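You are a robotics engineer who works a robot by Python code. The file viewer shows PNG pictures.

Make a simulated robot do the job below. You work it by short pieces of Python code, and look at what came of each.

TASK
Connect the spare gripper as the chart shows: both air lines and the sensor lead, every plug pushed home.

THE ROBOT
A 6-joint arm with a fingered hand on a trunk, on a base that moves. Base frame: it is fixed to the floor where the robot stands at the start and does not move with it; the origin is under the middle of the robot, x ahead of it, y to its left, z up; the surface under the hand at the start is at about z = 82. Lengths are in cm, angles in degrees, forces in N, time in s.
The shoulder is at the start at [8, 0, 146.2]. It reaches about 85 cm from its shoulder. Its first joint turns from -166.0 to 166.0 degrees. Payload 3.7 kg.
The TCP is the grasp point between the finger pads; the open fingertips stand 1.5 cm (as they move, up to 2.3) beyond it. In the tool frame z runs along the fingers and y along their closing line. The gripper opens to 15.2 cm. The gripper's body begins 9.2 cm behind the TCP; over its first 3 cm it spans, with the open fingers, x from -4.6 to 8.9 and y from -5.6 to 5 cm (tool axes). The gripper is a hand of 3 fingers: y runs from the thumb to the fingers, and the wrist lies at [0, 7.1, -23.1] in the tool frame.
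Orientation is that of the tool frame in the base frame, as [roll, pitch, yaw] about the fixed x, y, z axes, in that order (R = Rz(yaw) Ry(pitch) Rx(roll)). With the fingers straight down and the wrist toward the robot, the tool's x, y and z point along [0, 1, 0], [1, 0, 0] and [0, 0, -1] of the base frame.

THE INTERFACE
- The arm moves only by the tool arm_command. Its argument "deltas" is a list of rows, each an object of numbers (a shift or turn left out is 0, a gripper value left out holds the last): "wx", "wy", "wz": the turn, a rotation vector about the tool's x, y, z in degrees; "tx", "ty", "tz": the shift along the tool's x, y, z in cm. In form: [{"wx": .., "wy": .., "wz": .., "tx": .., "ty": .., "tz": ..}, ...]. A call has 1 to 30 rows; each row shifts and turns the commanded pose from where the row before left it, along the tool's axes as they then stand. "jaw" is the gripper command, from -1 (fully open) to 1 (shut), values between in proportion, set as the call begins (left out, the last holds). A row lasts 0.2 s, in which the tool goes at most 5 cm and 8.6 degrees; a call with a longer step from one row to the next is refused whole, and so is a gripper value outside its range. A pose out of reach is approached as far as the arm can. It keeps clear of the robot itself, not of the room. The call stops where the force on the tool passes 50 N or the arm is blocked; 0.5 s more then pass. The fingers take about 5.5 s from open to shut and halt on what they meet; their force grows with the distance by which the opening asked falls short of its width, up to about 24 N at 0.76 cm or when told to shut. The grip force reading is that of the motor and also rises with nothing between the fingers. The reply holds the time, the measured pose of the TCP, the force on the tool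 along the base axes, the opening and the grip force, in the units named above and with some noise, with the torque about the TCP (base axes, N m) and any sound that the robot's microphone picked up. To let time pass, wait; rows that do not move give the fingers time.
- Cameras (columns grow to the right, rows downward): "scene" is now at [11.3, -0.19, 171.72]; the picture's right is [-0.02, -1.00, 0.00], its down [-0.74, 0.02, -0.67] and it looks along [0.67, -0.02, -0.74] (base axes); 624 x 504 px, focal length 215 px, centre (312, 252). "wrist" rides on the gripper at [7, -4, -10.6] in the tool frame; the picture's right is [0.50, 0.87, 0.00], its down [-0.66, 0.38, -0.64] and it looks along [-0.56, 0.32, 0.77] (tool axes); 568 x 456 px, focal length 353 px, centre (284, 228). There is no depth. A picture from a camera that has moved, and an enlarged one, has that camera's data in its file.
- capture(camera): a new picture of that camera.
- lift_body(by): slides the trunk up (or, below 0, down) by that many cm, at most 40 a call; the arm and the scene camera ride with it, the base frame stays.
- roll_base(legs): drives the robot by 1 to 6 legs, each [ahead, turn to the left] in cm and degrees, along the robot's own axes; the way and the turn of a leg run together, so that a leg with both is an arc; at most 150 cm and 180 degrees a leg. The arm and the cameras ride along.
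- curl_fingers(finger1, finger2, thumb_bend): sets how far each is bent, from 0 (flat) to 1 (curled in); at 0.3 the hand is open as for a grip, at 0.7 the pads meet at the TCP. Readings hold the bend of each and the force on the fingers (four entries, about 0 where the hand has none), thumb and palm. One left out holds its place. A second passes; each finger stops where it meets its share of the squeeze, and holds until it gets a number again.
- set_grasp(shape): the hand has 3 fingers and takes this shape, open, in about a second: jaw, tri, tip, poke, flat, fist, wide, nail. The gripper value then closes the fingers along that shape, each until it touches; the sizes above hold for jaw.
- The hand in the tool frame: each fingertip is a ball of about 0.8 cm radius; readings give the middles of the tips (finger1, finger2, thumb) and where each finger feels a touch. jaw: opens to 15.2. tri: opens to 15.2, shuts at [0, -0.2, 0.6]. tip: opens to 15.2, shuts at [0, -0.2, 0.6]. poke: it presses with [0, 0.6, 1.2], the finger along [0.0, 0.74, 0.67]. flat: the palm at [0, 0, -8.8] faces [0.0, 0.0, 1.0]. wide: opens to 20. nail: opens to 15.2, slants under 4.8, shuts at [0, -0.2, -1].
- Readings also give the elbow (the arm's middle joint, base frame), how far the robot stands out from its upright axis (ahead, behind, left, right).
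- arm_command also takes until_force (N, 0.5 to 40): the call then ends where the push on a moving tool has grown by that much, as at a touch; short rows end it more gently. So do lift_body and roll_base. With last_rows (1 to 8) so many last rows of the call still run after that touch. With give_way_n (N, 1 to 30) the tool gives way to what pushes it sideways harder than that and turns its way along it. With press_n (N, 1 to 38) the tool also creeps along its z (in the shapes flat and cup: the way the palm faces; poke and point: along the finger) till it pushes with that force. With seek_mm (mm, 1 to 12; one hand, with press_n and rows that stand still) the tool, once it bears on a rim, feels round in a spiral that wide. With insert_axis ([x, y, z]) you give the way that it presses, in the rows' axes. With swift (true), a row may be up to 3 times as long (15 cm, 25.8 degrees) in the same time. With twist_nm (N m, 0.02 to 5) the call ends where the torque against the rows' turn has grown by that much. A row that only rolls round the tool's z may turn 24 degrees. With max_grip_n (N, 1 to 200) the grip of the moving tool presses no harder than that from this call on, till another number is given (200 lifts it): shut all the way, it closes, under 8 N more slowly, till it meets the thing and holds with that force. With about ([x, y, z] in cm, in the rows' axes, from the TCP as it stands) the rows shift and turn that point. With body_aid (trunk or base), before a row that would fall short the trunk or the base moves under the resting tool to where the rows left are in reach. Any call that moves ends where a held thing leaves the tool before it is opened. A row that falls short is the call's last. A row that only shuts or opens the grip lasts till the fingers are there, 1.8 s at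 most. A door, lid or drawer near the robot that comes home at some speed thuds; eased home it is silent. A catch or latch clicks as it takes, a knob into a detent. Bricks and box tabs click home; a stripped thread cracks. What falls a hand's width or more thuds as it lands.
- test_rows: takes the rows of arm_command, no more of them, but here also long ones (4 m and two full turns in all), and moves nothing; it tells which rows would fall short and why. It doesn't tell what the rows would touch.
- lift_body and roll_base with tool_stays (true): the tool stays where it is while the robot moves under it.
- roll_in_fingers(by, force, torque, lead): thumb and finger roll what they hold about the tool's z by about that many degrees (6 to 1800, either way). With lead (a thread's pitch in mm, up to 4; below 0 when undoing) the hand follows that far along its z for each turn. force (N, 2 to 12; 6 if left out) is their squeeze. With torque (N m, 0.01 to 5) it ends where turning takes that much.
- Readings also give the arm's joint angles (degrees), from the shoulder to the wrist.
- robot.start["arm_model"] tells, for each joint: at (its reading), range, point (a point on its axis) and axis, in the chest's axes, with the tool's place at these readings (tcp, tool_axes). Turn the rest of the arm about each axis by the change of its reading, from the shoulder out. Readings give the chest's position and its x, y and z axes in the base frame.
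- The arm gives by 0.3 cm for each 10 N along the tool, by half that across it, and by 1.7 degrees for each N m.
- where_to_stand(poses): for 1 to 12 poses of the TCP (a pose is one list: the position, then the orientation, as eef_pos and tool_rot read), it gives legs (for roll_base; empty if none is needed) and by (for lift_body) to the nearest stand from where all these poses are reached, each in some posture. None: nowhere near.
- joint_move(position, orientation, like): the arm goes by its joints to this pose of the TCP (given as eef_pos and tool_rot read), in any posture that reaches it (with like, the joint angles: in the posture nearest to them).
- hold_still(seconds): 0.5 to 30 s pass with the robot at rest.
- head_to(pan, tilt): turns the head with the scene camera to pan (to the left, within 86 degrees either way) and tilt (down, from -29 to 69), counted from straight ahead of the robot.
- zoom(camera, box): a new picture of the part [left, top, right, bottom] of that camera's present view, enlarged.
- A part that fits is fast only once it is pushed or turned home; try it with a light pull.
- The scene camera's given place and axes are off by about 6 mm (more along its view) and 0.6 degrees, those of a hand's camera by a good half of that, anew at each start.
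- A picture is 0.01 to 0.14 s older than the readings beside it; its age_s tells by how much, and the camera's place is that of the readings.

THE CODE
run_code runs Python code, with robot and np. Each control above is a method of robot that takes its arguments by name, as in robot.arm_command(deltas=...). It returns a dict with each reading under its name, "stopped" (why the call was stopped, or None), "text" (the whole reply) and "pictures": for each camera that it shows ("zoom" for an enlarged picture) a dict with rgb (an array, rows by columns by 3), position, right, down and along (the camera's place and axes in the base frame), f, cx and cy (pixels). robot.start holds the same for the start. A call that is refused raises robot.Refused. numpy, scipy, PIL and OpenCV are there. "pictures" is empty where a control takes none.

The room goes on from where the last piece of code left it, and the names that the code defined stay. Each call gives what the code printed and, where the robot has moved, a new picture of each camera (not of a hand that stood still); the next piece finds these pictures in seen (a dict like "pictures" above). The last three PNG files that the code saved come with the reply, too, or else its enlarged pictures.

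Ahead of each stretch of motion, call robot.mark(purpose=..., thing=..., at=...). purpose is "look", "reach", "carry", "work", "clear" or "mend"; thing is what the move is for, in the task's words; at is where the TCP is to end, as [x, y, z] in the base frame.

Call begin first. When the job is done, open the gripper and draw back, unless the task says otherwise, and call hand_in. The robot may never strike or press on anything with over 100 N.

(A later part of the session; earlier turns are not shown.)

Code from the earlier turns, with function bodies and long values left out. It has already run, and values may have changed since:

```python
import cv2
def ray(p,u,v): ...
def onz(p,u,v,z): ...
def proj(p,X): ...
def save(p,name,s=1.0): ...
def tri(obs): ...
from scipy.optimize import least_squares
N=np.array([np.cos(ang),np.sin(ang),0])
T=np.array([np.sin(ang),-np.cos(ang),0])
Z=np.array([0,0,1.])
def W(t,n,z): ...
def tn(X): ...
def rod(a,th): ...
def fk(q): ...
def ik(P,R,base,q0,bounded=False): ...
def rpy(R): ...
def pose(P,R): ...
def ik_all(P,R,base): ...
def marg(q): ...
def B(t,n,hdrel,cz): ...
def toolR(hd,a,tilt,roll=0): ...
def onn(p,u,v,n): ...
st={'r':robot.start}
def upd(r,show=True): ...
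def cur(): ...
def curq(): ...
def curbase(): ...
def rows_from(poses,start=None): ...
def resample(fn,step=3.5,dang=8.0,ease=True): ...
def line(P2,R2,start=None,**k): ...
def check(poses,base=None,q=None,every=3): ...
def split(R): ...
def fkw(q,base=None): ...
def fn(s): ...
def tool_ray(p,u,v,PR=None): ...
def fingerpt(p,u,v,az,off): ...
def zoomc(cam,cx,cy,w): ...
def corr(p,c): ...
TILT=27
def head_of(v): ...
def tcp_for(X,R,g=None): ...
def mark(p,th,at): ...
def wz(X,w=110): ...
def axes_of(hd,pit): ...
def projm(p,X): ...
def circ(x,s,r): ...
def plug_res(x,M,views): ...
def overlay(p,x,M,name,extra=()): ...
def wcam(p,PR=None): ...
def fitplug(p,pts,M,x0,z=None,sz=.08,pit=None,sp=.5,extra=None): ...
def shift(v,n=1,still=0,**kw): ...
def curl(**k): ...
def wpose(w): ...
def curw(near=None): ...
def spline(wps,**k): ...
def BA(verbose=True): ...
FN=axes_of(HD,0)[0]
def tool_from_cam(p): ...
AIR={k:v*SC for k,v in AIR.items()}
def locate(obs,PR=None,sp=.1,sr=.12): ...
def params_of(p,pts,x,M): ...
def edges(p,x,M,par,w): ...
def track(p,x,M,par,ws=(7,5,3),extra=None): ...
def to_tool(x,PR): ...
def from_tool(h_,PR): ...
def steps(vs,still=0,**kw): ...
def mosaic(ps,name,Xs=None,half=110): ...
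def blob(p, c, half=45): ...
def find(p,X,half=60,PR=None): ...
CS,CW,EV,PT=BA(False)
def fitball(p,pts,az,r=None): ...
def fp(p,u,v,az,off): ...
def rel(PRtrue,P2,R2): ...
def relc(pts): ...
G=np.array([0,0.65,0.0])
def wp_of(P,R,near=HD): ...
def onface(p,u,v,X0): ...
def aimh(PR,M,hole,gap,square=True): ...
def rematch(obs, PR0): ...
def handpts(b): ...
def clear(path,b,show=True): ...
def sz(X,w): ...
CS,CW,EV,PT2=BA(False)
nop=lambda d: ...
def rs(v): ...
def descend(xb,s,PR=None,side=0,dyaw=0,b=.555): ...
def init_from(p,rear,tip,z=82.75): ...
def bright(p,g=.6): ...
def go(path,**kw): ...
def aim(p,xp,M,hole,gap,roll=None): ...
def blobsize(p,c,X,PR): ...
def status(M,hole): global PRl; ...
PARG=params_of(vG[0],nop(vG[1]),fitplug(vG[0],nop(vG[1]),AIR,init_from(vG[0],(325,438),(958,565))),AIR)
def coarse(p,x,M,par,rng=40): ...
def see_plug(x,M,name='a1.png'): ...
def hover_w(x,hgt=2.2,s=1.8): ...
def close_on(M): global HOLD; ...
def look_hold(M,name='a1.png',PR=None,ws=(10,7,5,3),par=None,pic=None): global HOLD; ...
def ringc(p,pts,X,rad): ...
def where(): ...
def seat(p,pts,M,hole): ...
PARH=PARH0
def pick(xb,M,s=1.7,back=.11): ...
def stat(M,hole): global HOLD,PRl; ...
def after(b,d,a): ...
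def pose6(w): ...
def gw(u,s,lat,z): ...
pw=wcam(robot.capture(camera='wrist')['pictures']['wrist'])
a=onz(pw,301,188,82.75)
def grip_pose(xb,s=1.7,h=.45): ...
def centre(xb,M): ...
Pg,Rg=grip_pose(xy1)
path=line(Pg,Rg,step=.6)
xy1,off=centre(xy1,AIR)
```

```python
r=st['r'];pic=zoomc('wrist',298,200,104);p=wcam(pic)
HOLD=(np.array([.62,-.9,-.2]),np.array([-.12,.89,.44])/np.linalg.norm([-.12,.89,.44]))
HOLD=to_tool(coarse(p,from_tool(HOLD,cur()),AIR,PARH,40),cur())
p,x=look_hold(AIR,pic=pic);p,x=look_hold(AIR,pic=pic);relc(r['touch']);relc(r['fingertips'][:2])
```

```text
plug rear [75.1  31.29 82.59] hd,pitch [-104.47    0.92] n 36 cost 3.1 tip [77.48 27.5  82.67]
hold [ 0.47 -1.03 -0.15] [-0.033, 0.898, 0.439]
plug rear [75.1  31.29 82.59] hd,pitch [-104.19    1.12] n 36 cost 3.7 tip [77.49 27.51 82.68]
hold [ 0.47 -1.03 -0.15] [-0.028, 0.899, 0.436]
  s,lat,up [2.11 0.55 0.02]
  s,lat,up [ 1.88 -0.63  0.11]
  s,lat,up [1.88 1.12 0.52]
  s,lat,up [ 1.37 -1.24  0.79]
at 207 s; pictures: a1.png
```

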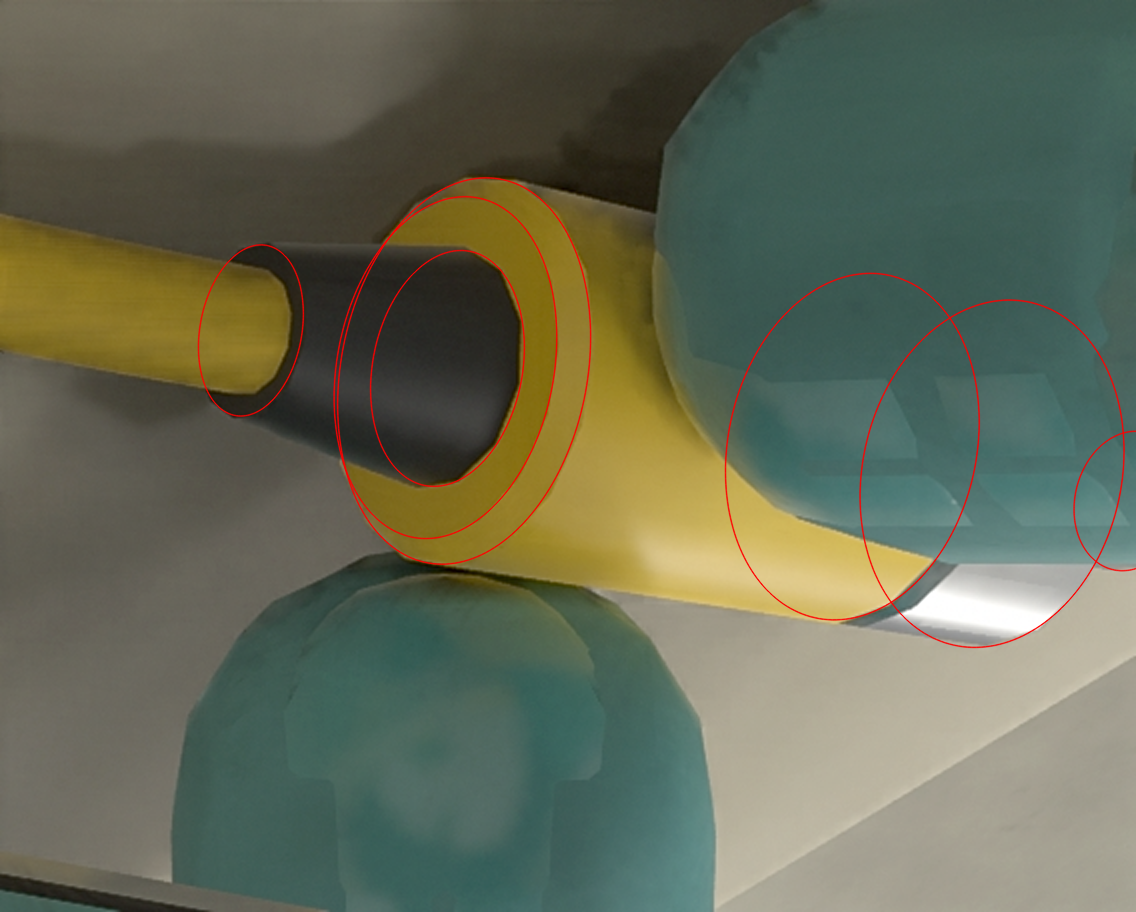

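```python
P2,R2=aim(p,x,AIR,PT['CLOSE']-.5*T-.55*Z,1.8);c=curw(-102);e=wp_of(P2,R2);print(np.round(e,2))
wps=[(c[0],c[1],c[2]+1.2,c[3]),(c[0]-1.5,c[1]+.5,86.5,c[3]+4),(68,33,88.5,-70),(59.5,41.5,89,-10),(56.3,52,88,36),(e[0],e[1]-2.5,e[2]+.1)+tuple(e[3:]),e]
path=spline(wps,step=2.2,dang=7);print(len(path));check(path,every=4);clear(path,.7)
P,R=cur();mark('carry','yellow air line plug to CLOSE',P2)
r=go([(P+.4*Z,R),(P+1.1*Z,R)]);p,x=look_hold(AIR,pic=zoomc('wrist',298,200,104))
```

```text
tip-hole [ 21.68 -37.07  -3.39] angles -147.73769463570574 1.1157048322731027
[56.25 59.9  86.67 45.14 25.88  0.13  0.  ]
26
0 [75.26 30.21 84.02] [ 51.  -6.  95.  13. -91.  79.] 0.0
4 [69.4  32.29 87.88] [  41.  -16.  112.   12. -100.   69.] 0.0
8 [64.47 35.19 88.45] [  27.  -23.  118.   11. -102.   55.] 0.0
12 [60.54 38.85 88.67] [  13.  -24.  119.    9. -105.   41.] 0.0
16 [57.99 43.49 88.62] [   4.  -20.  116.    5. -108.   22.] 0.0
20 [56.32 49.66 87.95] [   0.  -11.  108.   -1. -110.   -3.] 0.0
24 [56.26 58.22 86.41] [  -2.    4.   89.   -4. -106.  -15.] 0.0
25 [56.26 59.31 86.39] [  -3.    5.   87.   -3. -106.  -15.] 0.0
min margin 5.341894403616649
clearance,row,box,point (3.19, 25, 2, 5)
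t 208.3 stop None tn [75.24 30.14 84.06] rot [153.1, -0.1, -12.6] F [ 0.65 -0.34 -0.5 ] q [51.3, -6.4, 0.0, 95.0, 12.9, -90.9, 79.4]
   bend [0.67, 0.72, 1.0] ff [10.6, 10.8, 0.1, 0.0, 0.0, 0.1] tips [[1.54, 0.91, 0.22], [-0.81, 0.51, -0.28], [-0.01, 2.84, -4.29]] w 3.66
    ['touch: [[0.98, 0.92, 0.71], [-0.21, 0.69, 0.62], -]', 'stops so far: 1']
plug rear [75.12 31.77 84.09] hd,pitch [-104.37    1.02] n 29 cost 10.2 tip [77.5  27.98 84.17]
hold [ 0.81 -1.26 -0.67] [-0.031, 0.899, 0.436]
at 208 s; pictures: scene, wrist, a1.png
```

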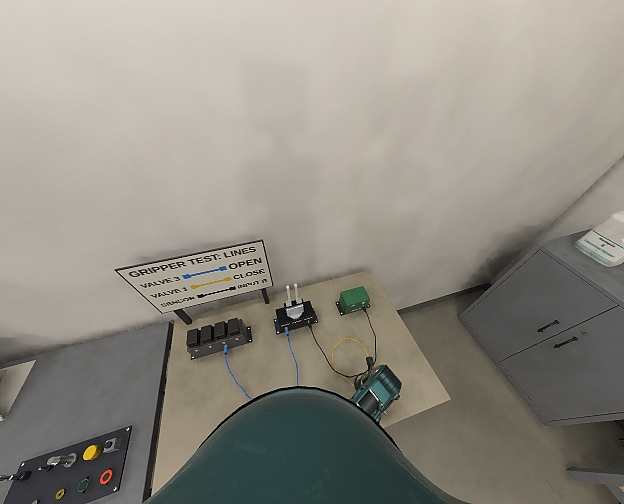

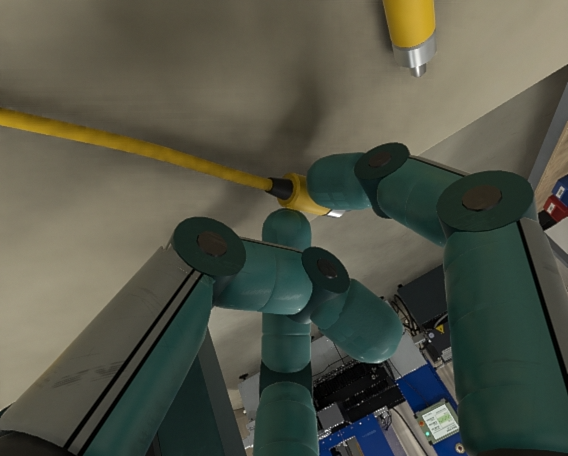

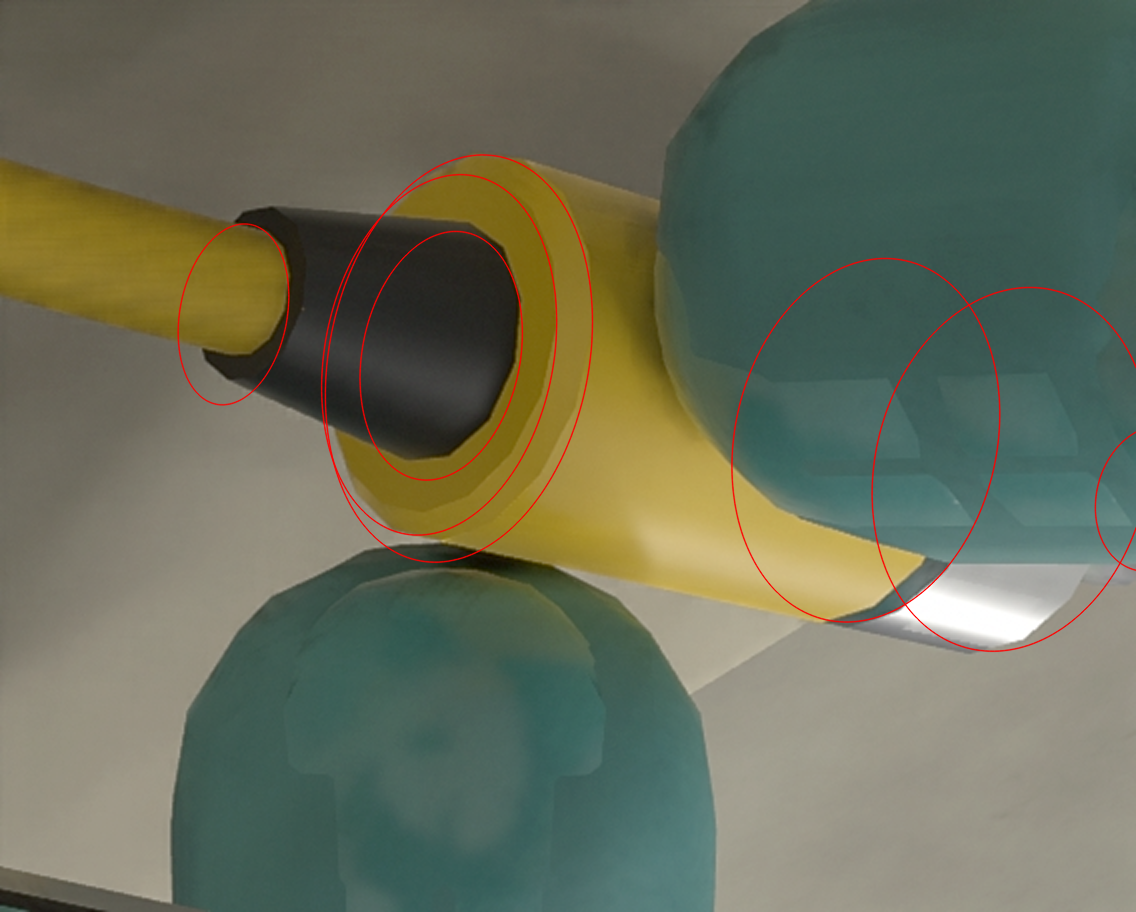

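```python
r=st['r'];pic=zoomc('wrist',298,200,104);p=wcam(pic)
f0=np.array([-.07,.905,.41]);HOLD=(np.array([.62,-1.05,-.15]),f0/np.linalg.norm(f0))
x=coarse(p,from_tool(HOLD,cur()),AIR,PARH,40)
x=track(p,x,AIR,PARH,(10,7,5,3),lambda v:[0.]);x=track(p,x,AIR,PARH,(7,5,3),lambda v:[0.]);HOLD=to_tool(x,cur());print(HOLD);overlay(bright(p,.7),x,AIR,'a1.png');relc(r['touch']);relc(r['fingertips'][:2])
print(PARH)
```

```text
plug rear [75.14 31.3  83.66] hd,pitch [-106.16    2.42] n 36 cost 3.5 tip [77.4  27.44 83.85]
plug rear [75.14 31.26 83.63] hd,pitch [-106.02    2.66] n 36 cost 3.7 tip [77.4  27.41 83.84]
(array([ 0.54, -1.08, -0.06]), array([-0.06,  0.91,  0.41]))
  s,lat,up [2.11 0.57 0.12]
  s,lat,up [ 1.93 -0.64  0.1 ]
  s,lat,up [1.87 1.11 0.56]
  s,lat,up [ 1.44 -1.27  0.85]
[('rr', np.float64(5.689773361501515)), ('rr', np.float64(6.213372137099813)), ('rr', np.float64(0.5235987755982988)), ('rr', np.float64(1.2915436464758039)), ('rr', np.float64(1.8849555921538759)), ('rr', np.float64(2.478367537831948)), ('rb', np.float64(5.724679946541401)), ('rb', np.float64(0.06981317007977318)), ('rb', np.float64(0.5235987755982988)), ('rb', np.float64(1.1519173063162575)), ('rb', np.float64(1.6406094968746698)), ('rb', np.float64(2.1642082724729685)), ('rf', np.float64(5.759586531581287)), ('rf', np.float64(0.03490658503988659)), ('rf', np.float64(0.4886921905584123)), ('rf', np.float64(1.0821041362364843)), ('rf', np.float64(1.5707963267948966)), ('rf', np.float64(2.199114857512855)), ('ch', np.float64(5.550147021341968)), ('ch', np.float64(6.2482787221397)), ('ch', np.float64(0.5235987755982988)), ('ch', np.float64(1.117010721276371)), ('ch', np.float64(1.6755160819145565)), ('ch', np.float64(2.303834612632515)), ('ch', np.float64(2.7576202181510405)), ('ch', np.float64(5.061454830783556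)), ('side', (np.float64(1.1690807759472202), np.float64(-1.0))), ('side', (np.float64(1.6855044768117964), np.float64(-1.0))), ('side', (np.float64(1.291038316695166), np.float64(1.0))), ('side', (np.float64(2.695413235217041), np.float64(1.0))), ('bc', np.float64(1.3962634015954636)), ('bc', np.float64(1.6406094968746698)), ('bc', np.float64(1.9547687622336491)), ('cf', np.float64(1.2915436464758039)), ('cf', np.float64(1.53588974175501)), ('cf', np.float64(1.8151424220741028))]
at 208 s; pictures: a1.png
```

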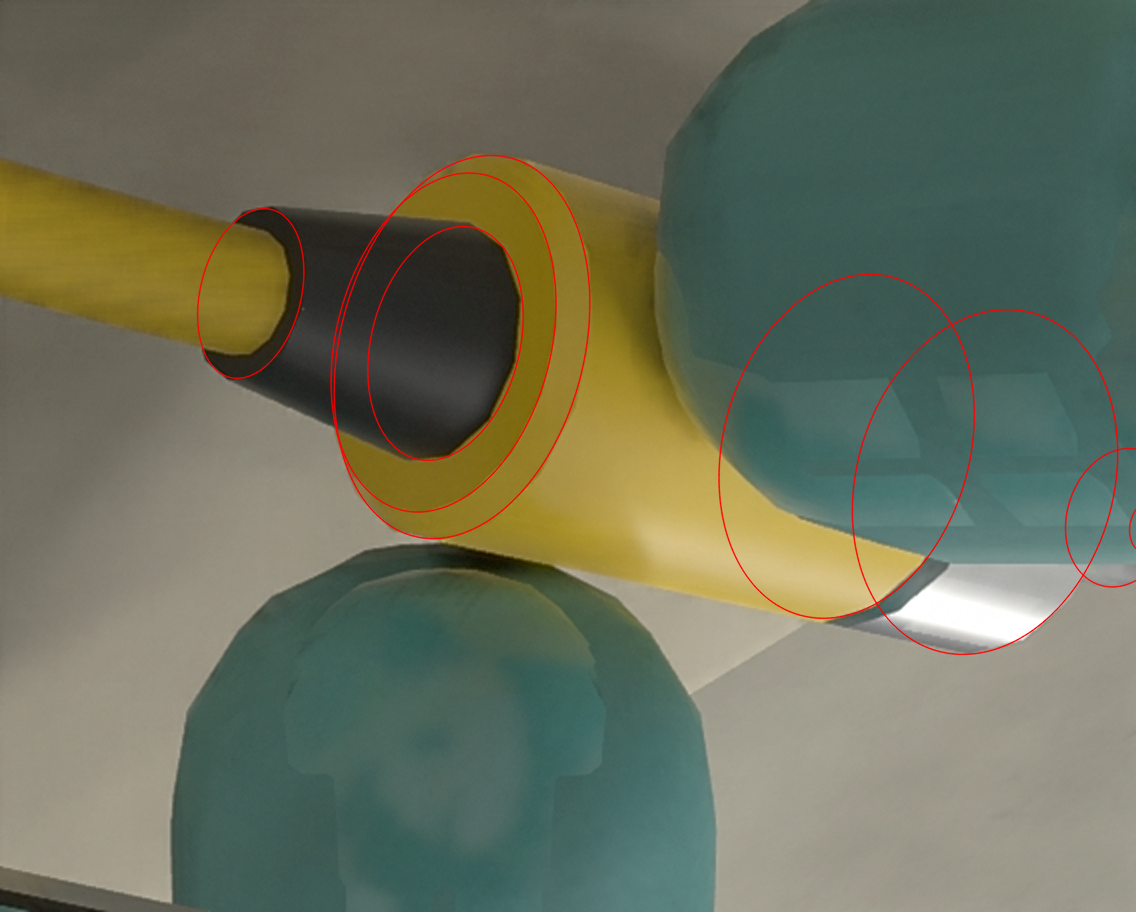

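```python
P2,R2=aim(p,x,AIR,PT['CLOSE']-.5*T-.55*Z,1.8);c=curw(-102);e=wp_of(P2,R2);print(np.round(e,2))
wps=[(73,31,86.2,-102),(66.5,35,87.3,-95),(60.3,42.5,87.8,-55),(56.6,50.5,87.4,10),(e[0],e[1]-2.8,e[2]+.1,e[3]-4)+tuple(e[4:]),e]
path=spline(wps,step=2.3,dang=7.5);print(len(path));check(path,every=3);clear(path,.67)
mark('carry','yellow air line plug to CLOSE',P2)
r=go(path+[path[-1]])
def look_hold2(M,PR=None):
    global HOLD
    PR=PR or cur();x0=from_tool(HOLD,cur());pic=wz(x0[:3]+1.6*axes_of(*x0[3:])[0],108);p=wcam(pic,PR)
    best=None
    for dh,dp in [(0,0),(-3,2),(3,-2),(-3,-2),(3,2)]:
        x=from_tool(HOLD,PR);c=x[:3]+2*axes_of(*x[3:])[0];x[3]+=dh;x[4]+=dp;x[:3]=c-2*axes_of(*x[3:])[0]
        x=coarse(p,x,M,PARH,55)
        for w in (10,7,5,3):
            pts=edges(p,x,M,PARH,w)
            s=least_squares(lambda v:plug_res(v,M,[(p,pts)])/.012,x,x_scale=[1,1,1,20,20],loss='cauchy',f_scale=1.5);x=s.x
        sc=len(s.fun)-s.cost
        if best is None or sc>best[0]: best=(sc,x)
        if sc>30: break
    HOLD=to_tool(best[1],PR);return look_hold(M,PR=PR,pic=pic,ws=(5,3))
p,x=look_hold2(AIR);relc(r['touch']);relc(r['fingertips'][:2])
```

```text
tip-hole [ 21.59 -37.18  -2.24] angles -149.57356673477656 2.6629990807507826
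[56.27 59.94 86.72 46.97 24.24  0.26  0.  ]
26
0 [74.44 30.53 84.78] [ 50.  -8.  98.  13. -92.  81.] 0.0
3 [68.76 33.63 86.7 ] [ 36. -14. 107.  13. -93.  92.] 0.0
6 [63.54 37.84 87.26] [ 18. -16. 110.  13. -93.  96.] 0.0
9 [60.5  41.46 87.49] [  5. -16. 111.  13. -96.  87.] 0.0
12 [58.52 44.38 87.47] [ -1. -15. 110.  12. -99.  71.] 0.0
15 [57.15 46.65 87.34] [  -4.  -14.  109.   10. -103.   52.] 0.0
18 [56.36 49.2  87.16] [  -4.  -12.  106.    6. -106.   29.] 0.0
21 [56.22 52.67 86.87] [  -2.   -6.  101.    1. -109.    4.] 0.0
24 [56.29 58.2  86.49] [  -3.    5.   88.   -4. -108.  -16.] 0.0
25 [56.3  59.34 86.46] [  -3.    7.   86.   -4. -108.  -17.] 0.0
min margin 5.564963393099433
clearance,row,box,point (2.89, 25, 2, 5)
t 214.2 stop None tn [56.38 59.25 86.45] rot [155.9, 0.1, 137.1] F [ 0.34  0.65 -0.5 ] q [-2.9, 6.8, 0.0, 85.7, -4.6, -107.7, -16.7]
   bend [0.67, 0.72, 1.0] ff [10.6, 10.7, 0.0, 0.0, 0.0, 0.1] tips [[1.54, 0.91, 0.22], [-0.78, 0.41, -0.24], [-0.01, 2.84, -4.29]] w 3.66
    ['touch: [[1.01, 0.7, 0.75], [-0.26, 0.72, 0.73], -]', 'stops so far: 1']
plug rear [55.87 58.21 86.06] hd,pitch [42.71 -0.18] n 35 cost 3.1 tip [55.93 62.69 86.05]
hold [ 0.58 -1.07 -0.06] [-0.077, 0.909, 0.41]
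  s,lat,up [ 1.91  0.58 -0.  ]
  s,lat,up [ 2.02 -0.69  0.02]
  s,lat,up [1.84 1.1  0.57]
  s,lat,up [ 1.38 -1.26  0.78]
at 214 s; pictures: scene, wrist, a1.png
```

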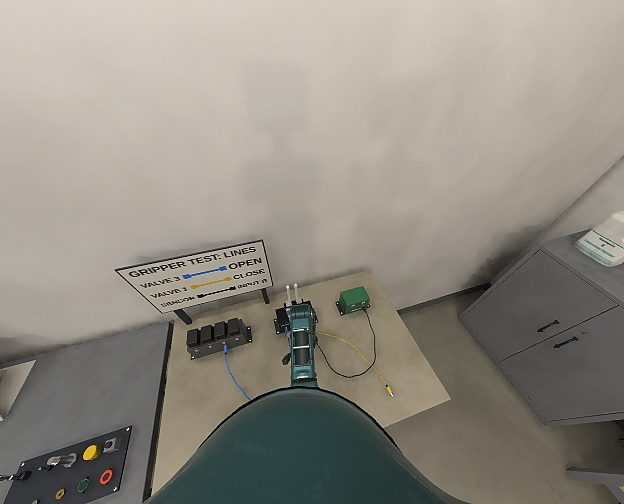

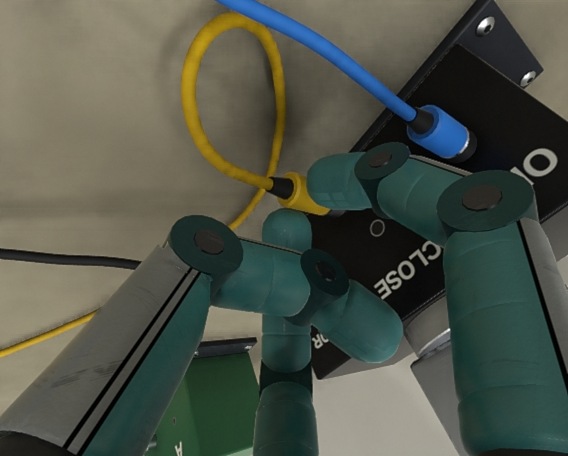

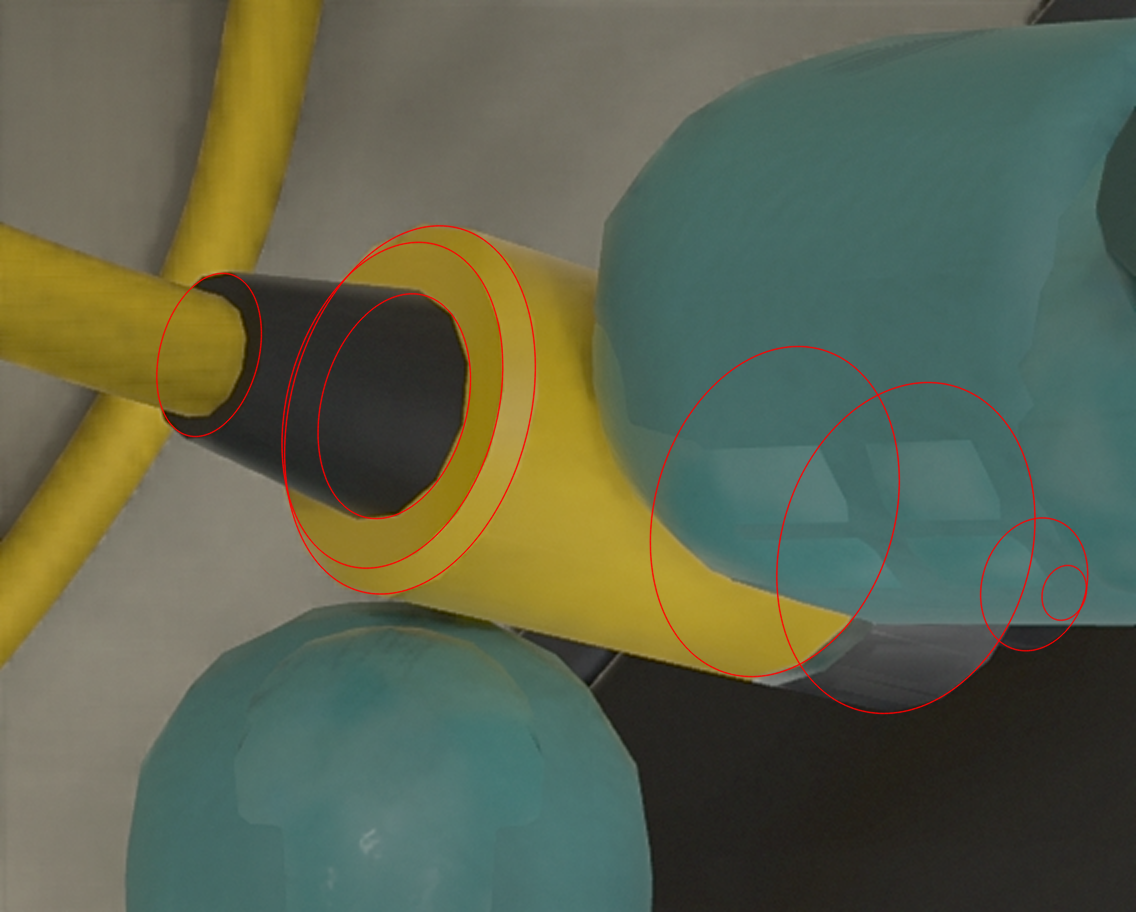

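```python
print({k:tn(v).round(2).tolist() for k,v in PT.items()})
I3=zoomc('wrist',395,255,110);c3=find(I3,PT['CLOSE'],70);print(c3)
I5=zoomc('wrist',503,55,120);print([(k,proj(wcam(I5),PT[k])*2) for k in ('gs0','gs1')])
def big(p,name,g=.7,pts=()):
    im=cv2.resize(bright(p,g)['rgb'],None,fx=2,fy=2,interpolation=cv2.INTER_CUBIC)
    for u,v in pts: cv2.drawMarker(im,(int(round(u)),int(round(v))),(255,0,0),cv2.MARKER_CROSS,14,1)
    save(im,name)
big(I3,'b.png',pts=[c3] if c3 is not None else []);big(I5,'c.png',pts=[proj(wcam(I5),PT[k])*2 for k in ('gs0','gs1')])
```

```text
{'V1': [18.21, 64.57, 86.62], 'V2': [23.01, 64.58, 86.62], 'V3': [27.8, 64.58, 86.62], 'OPEN': [51.52, 64.58, 86.62], 'CLOSE': [56.32, 64.58, 86.62], 'SENS': [61.11, 64.59, 86.62], 'A': [80.84, 64.62, 86.62], 'B': [85.64, 64.63, 86.62], 'k1t': [25.46, 59.05, 82.72], 'k2t': [24.23, 43.31, 82.75], 'b1t': [40.0, 33.42, 82.74], 'y2t': [81.38, 30.75, 82.75], 'y2r': [81.0, 35.2, 82.74], 'k1r': [30.39, 59.82, 82.75], 'k2r': [29.16, 43.25, 82.72], 'b1r': [40.51, 37.89, 82.8], 'x1': [44.3, 59.26, 82.63], 'vc': [37.2, 64.8, 82.54], 'gc': [47.24, 64.79, 82.51], 'gs1': [47.82, 70.75, 83.02], 'gs2': [64.8, 65.41, 83.05], 'is1': [76.76, 70.86, 82.9], 'is2': [76.79, 65.52, 82.84], 'gs0': [47.84, 65.41, 82.99], 'vs0': [36.38, 65.42, 82.99], 'oE1': [51.61, 64.58, 88.6], 'oE2': [51.61, 64.58, 89.46], 'oN1': [53.19, 64.58, 88.59], 'oP1': [50.77, 64.58, 88.6], 'V4': [32.6, 64.59, 86.62]}
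[386.57 178.08]
[('gs0', array([432.21, 201.89])), ('gs1', array([830.89, 693.94]))]
at 214 s; pictures: b.png, c.png
```

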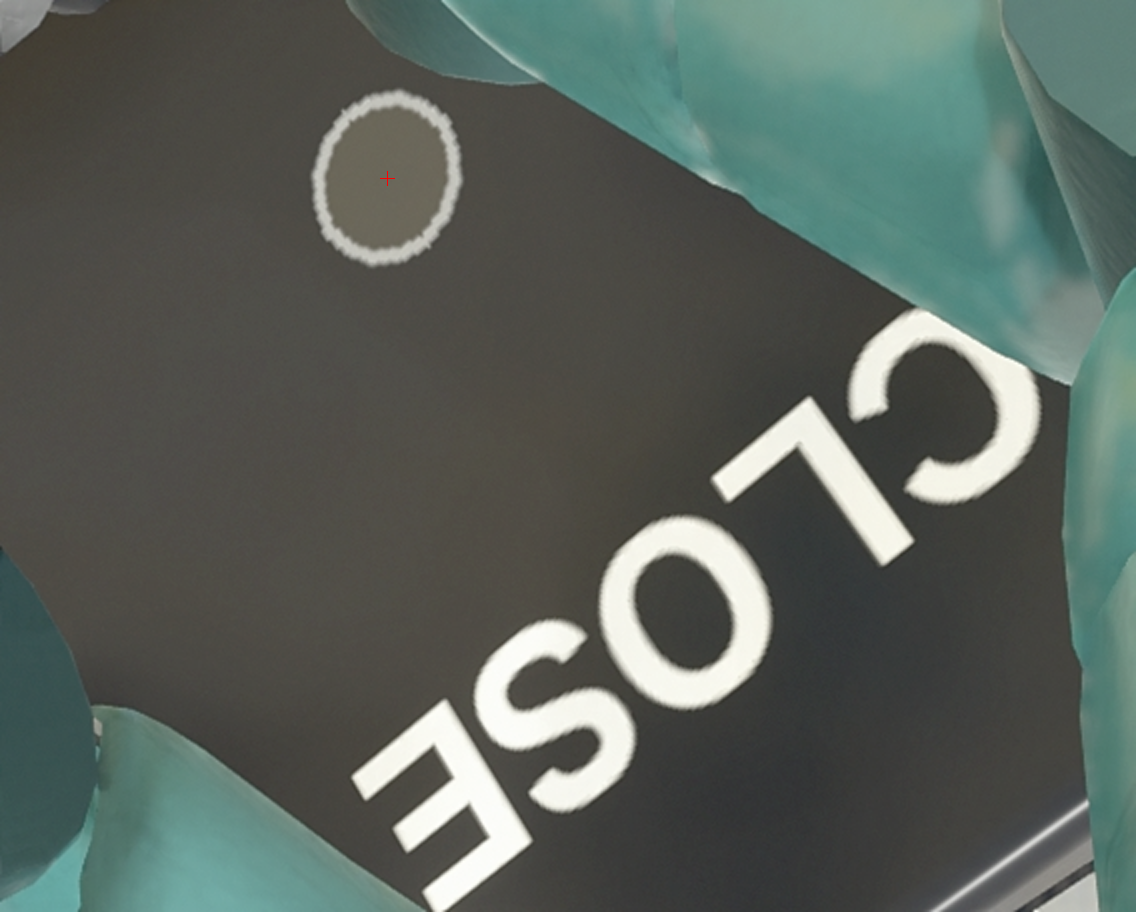

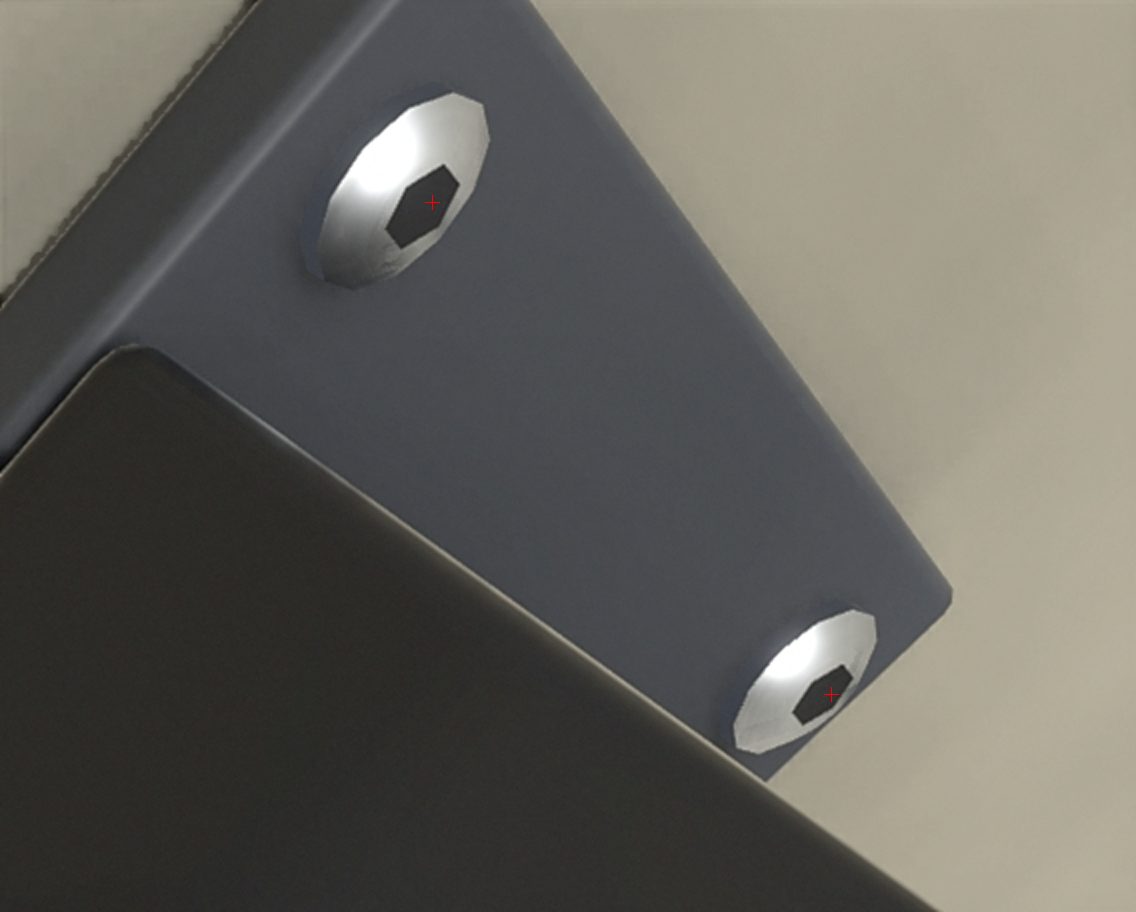

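```python
S=[(I5,(422,206.5),PT['gs0']),(I5,(823,695),PT['gs1'])]
PRl=locate([(I3,c3,PT['CLOSE'])]+S,sp=.2);PRref=PRl
REF=[(I3,uv,onface(wcam(I3,PRl),*uv,PT['CLOSE'])) for uv in [(809,397),(712,479),(885,566),(446,700),(586,636),(531,840)]]+S;REFH=[]
print([tn(r[2]).round(2).tolist() for r in REF])
p,x=look_hold2(AIR,PR=PRl);P2,R2=aim(p,x,AIR,PT['CLOSE']-.05*T+.03*Z,.25)
mark('work','yellow air line plug into CLOSE',P2+1.1*FN)
def stat(M,hole):
    global PRl
    obs=rematch(REF,PRref)
    for k in REFH:
        q=wz(PT[k],130);c=find(q,PT[k],70)
        if c is not None: obs.append((q,c,PT[k]))
        else: print('no',k)
    PRl=locate(obs,sp=.2);p,x=look_hold2(M,PR=PRl);return aimh(PRl,M,PT[hole],0,False)
path=line(P2,R2,step=.7);go(path+[path[-1]]*2);d=stat(AIR,'CLOSE')
```

```text
locate [-0.02 -0.06  0.05] [ 0.04  0.03 -0.04] cost 0.4
[[55.33, 64.58, 88.66], [55.86, 64.58, 88.66], [55.48, 64.58, 89.39], [57.42, 64.58, 88.67], [56.71, 64.58, 88.84], [57.42, 64.58, 89.37], [47.84, 65.41, 82.99], [47.82, 70.75, 83.02]]
plug rear [55.84 58.16 86.11] hd,pitch [42.76 -0.19] n 35 cost 3.4 tip [55.9  62.63 86.1 ]
hold [ 0.58 -1.07 -0.06] [-0.075, 0.909, 0.41]
tip-hole [-0.36 -1.95 -0.55] angles -0.7864467054771325 -0.1912325369178976
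t 215.4 stop None tn [56.79 61.11 87.  ] rot [155.8, -0.4, 137.9] F [ 0.29 -0.13  0.  ] q [-2.5, 9.8, 0.0, 82.7, -4.5, -107.6, -18.1]
   bend [0.67, 0.72, 1.0] ff [10.6, 10.7, 0.0, 0.1, 0.1, 0.1] tips [[1.54, 0.91, 0.22], [-0.78, 0.41, -0.24], [-0.01, 2.84, -4.29]] w 3.67
    ['mean force: [0.12, -0.21, -0.37]', 'touch: [[0.97, 0.77, 0.75], [-0.18, 0.71, 0.64], -]', 'stops so far: 1']
matched 6 of 8
locate [-0.04 -0.13 -0.04] [-0.  0. -0.] cost 0.4
plug rear [56.23 59.91 86.6 ] hd,pitch [43.46 -0.32] n 36 cost 3.6 tip [56.24 64.38 86.58]
hold [ 0.6  -1.09 -0.09] [-0.077, 0.907, 0.413]
tip-hole [-0.08 -0.2  -0.05] angles -0.0893288770019609 -0.3163687636866256
at 215 s; pictures: scene, wrist, a1.png
```

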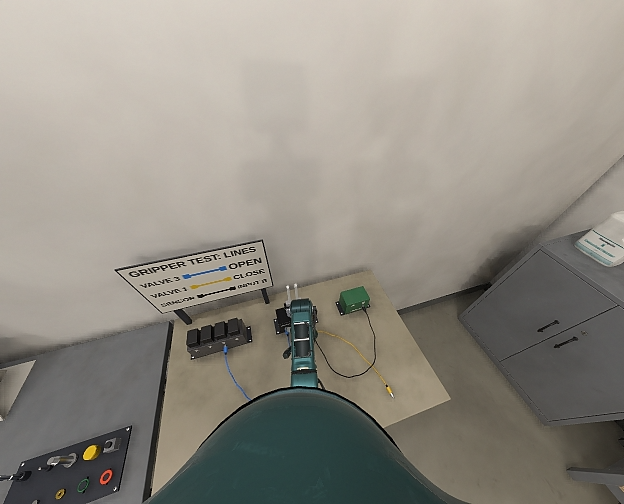

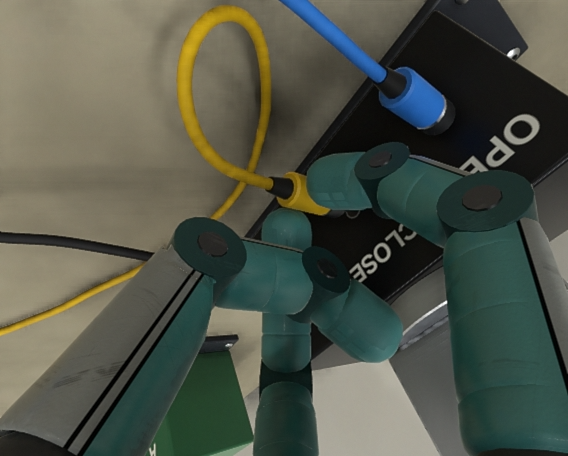

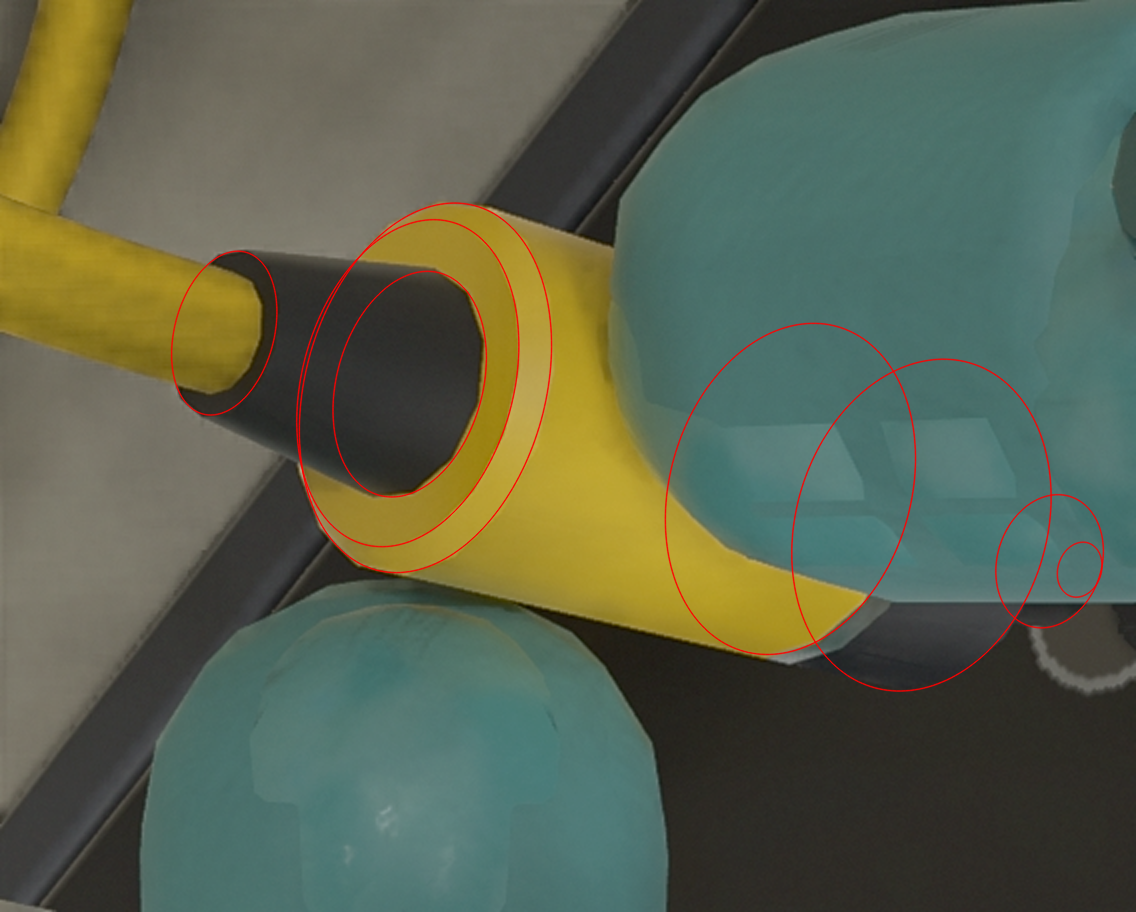

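```python
r=steps([.07*T+.07*Z]+[.1*FN]*8,still=2,until_force=4);d=stat(AIR,'CLOSE')
```

```text
t 216.8 stop stopped in row 6: the held thing left the tool; the commanded pose is now the measured one tn [56.87 61.49 87.06] rot [155.8, -0.3, 137.9] F [-0.49 -0.37  1.3 ] q [-2.5, 10.6, 0.0, 81.9, -4.4, -107.7, -18.0]
   bend [0.72, 0.75, 1.0] ff [0.1, 0.1, 0.0, 0.0, 0.0, 0.1] tips [[0.9, 0.43, -0.2], [-0.34, 0.17, -0.61], [0.01, 2.81, -4.43]] w 3.36
    ['stops so far: 1', 'stopped in row 6: the held thing left the tool; the commanded pose is now the measured one'] 
matched 5 of 8
locate [-0.02 -0.06  0.06] [ 0.01  0.01 -0.  ] cost 0.2
plug rear [56.43 60.48 86.58] hd,pitch [42.79  1.03] n 22 cost 2.8 tip [56.49 64.96 86.66]
hold [ 0.48 -1.06  0.12] [-0.089, 0.916, 0.391]
tip-hole [0.17 0.38 0.04] angles -0.764753994342172 1.0341633334138818
at 217 s; pictures: scene, wrist, a1.png
```

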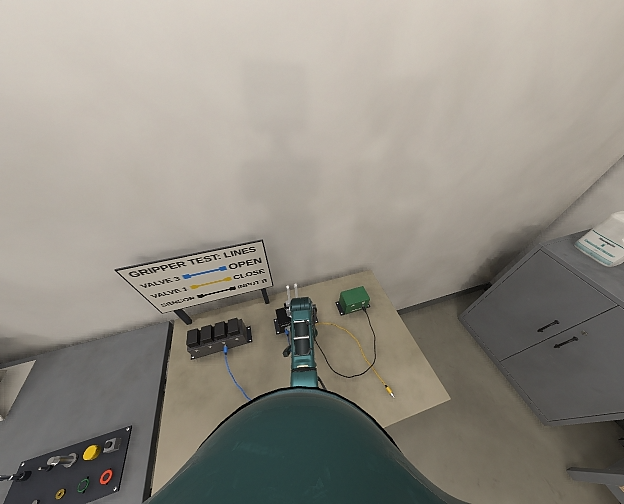

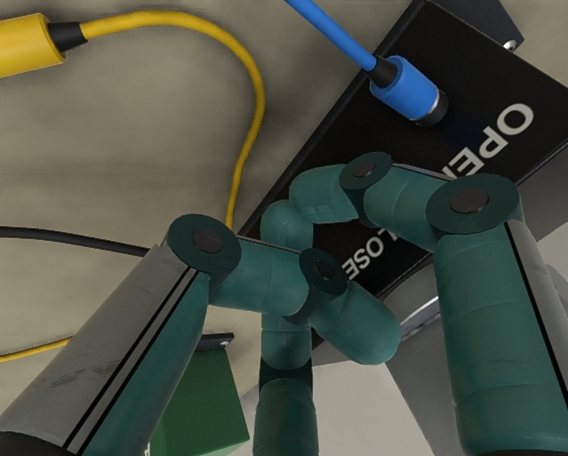

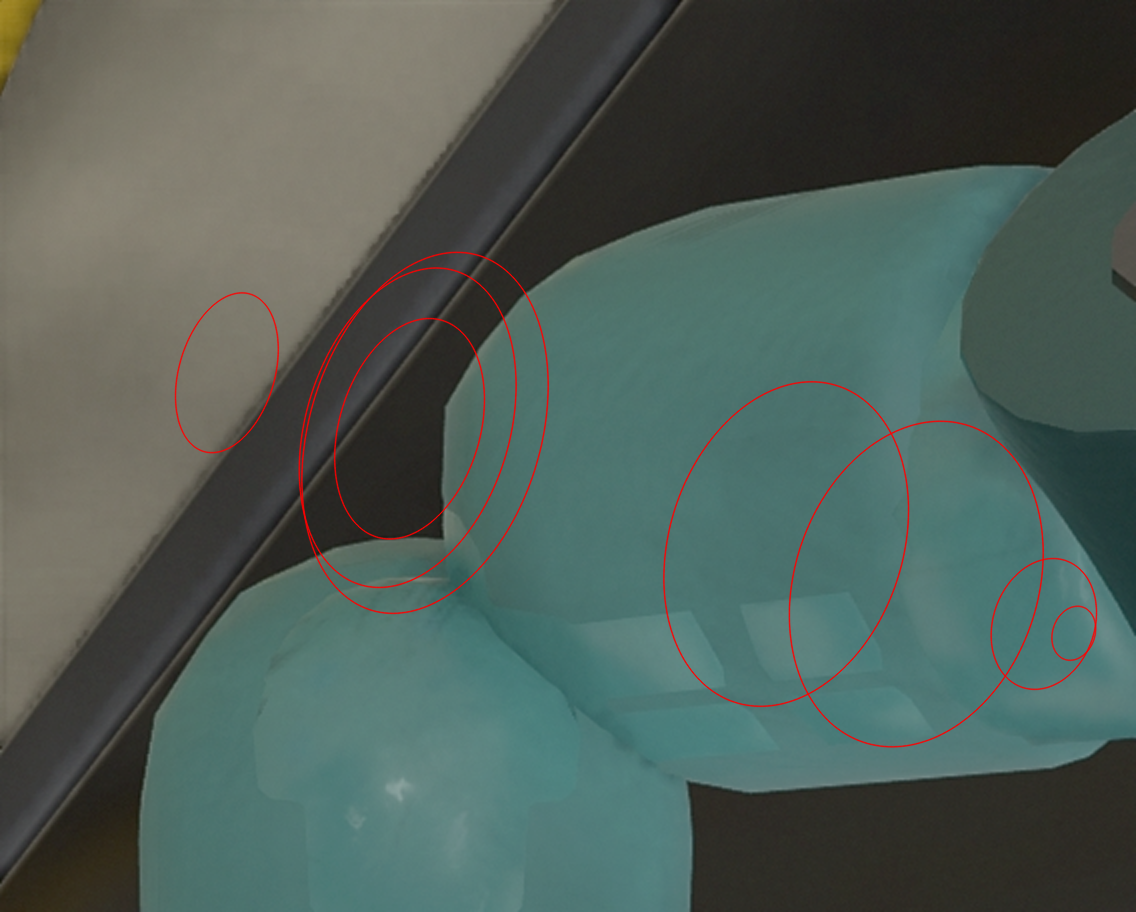

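```python
w=robot.capture(camera='wrist')['pictures']['wrist'];pw=wcam(w);save(w,'b.png');ps=zoomc('scene',325,350,150);save(ps,'c.png')
```

```text
at 217 s; pictures: b.png, c.png
```

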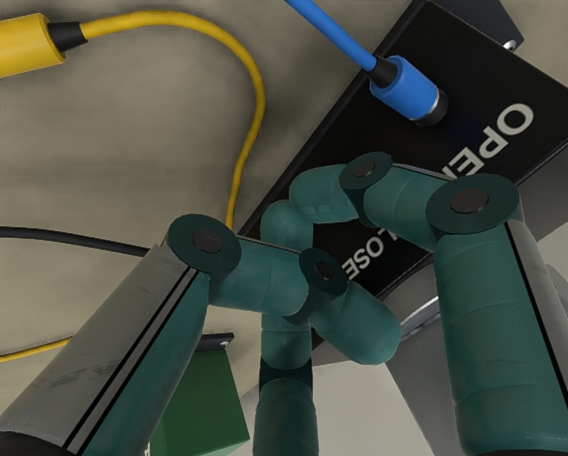

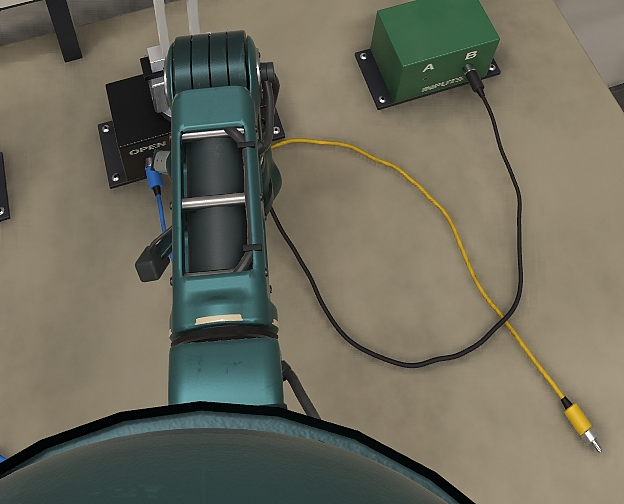

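```python
a=onz(pw,84,31,82.75);b=onz(pw,0,46,82.75);print('y1',tn(a),tn(b),head_of(b-a))
print('yl',[tn(onz(pw,u,v,82.35)).round(1)[:2].tolist() for u,v in [(120,22),(165,17),(215,35),(252,72),(260,110),(243,160),(230,225),(70,338),(0,358)]])
pc=corr(ps,CS)
print('yl',[tn(onz(pc,u,v,82.35)).round(1)[:2].tolist() for u,v in [(275,145),(330,143),(385,163),(440,208),(470,270),(505,320),(562,395)]])
print('black',[tn(onz(pc,u,v,82.4)).round(1)[:2].tolist() for u,v in [(273,212),(305,270),(335,325),(400,364),(470,350),(505,320)]])
pb=zoomc('scene',270,355,130);save(pb,'c.png')
```

```text
y1 [55.59 54.64 82.75] [56.97 52.88 82.75] -98.4576620595003
yl [[55.0, 55.5], [54.3, 56.6], [54.0, 58.3], [54.5, 60.2], [55.8, 61.4], [58.3, 62.0], [62.6, 63.7], [74.8, 58.5], [76.9, 55.2]]
yl [[64.3, 64.2], [69.8, 62.7], [74.5, 59.1], [77.9, 53.3], [78.2, 47.1], [79.3, 42.3], [81.2, 35.5]]
black [[62.0, 57.7], [63.2, 51.7], [64.3, 46.4], [68.7, 41.8], [75.1, 41.0], [79.3, 42.3]]
at 217 s; pictures: c.png
```

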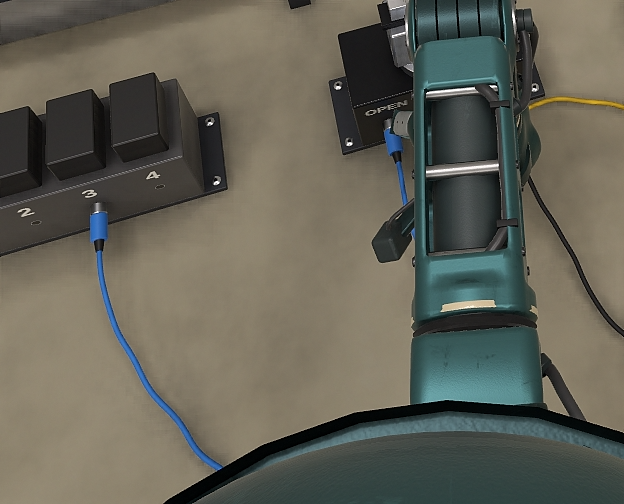

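```python
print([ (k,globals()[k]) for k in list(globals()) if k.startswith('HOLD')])
import linecache
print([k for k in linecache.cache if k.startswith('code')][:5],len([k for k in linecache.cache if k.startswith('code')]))
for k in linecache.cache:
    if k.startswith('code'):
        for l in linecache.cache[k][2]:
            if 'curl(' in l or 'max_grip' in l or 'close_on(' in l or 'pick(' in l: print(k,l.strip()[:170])
xy1=np.r_[a,-99,0]
for dn in (0,2,3,4,5):
    x=xy1.copy();x[:3]-=dn*N;print(dn,end=' ');clear([grip_pose(x,1.7,.38)],.555)
for tl in (0,5,10): print(tl,end=' ');clear([wpose(np.r_[hover_w(xy1,1),tl,0,0])],.7)
```

```text
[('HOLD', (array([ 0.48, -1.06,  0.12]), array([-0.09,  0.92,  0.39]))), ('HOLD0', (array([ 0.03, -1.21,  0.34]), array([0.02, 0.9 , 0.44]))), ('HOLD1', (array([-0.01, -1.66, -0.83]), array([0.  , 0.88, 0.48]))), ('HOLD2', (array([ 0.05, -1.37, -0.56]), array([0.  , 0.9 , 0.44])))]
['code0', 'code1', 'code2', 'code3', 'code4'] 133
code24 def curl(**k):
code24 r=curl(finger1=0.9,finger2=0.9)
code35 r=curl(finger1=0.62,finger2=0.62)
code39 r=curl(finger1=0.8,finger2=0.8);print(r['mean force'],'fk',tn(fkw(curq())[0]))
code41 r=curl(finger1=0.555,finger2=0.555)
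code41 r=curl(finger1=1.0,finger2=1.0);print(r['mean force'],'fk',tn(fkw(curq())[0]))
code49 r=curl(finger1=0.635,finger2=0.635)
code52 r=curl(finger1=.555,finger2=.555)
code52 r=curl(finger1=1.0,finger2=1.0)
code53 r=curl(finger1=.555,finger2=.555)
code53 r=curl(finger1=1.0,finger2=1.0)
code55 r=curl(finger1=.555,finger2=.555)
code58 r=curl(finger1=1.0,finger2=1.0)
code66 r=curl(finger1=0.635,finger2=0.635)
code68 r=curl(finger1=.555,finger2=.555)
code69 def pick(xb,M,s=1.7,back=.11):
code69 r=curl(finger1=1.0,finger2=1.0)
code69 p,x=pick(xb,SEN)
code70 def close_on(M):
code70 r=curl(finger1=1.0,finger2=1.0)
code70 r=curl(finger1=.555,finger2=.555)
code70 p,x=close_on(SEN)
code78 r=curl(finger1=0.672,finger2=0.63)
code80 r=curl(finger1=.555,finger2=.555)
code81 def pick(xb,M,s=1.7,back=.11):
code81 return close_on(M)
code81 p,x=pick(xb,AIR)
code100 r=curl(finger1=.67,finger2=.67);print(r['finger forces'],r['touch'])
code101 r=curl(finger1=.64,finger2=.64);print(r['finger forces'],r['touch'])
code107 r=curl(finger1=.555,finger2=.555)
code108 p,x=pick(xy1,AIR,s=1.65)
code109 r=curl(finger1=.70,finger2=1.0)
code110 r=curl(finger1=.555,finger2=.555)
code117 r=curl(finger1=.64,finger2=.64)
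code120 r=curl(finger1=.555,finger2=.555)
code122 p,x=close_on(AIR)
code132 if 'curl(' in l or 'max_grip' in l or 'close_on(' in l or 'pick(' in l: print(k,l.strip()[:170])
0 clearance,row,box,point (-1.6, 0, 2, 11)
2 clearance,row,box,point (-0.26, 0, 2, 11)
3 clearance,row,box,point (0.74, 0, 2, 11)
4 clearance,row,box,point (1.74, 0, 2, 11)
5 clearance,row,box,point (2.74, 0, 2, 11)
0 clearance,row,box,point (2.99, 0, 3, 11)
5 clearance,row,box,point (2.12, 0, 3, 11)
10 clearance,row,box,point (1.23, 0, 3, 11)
at 217 s; pictures: none, as the robot has not moved
```

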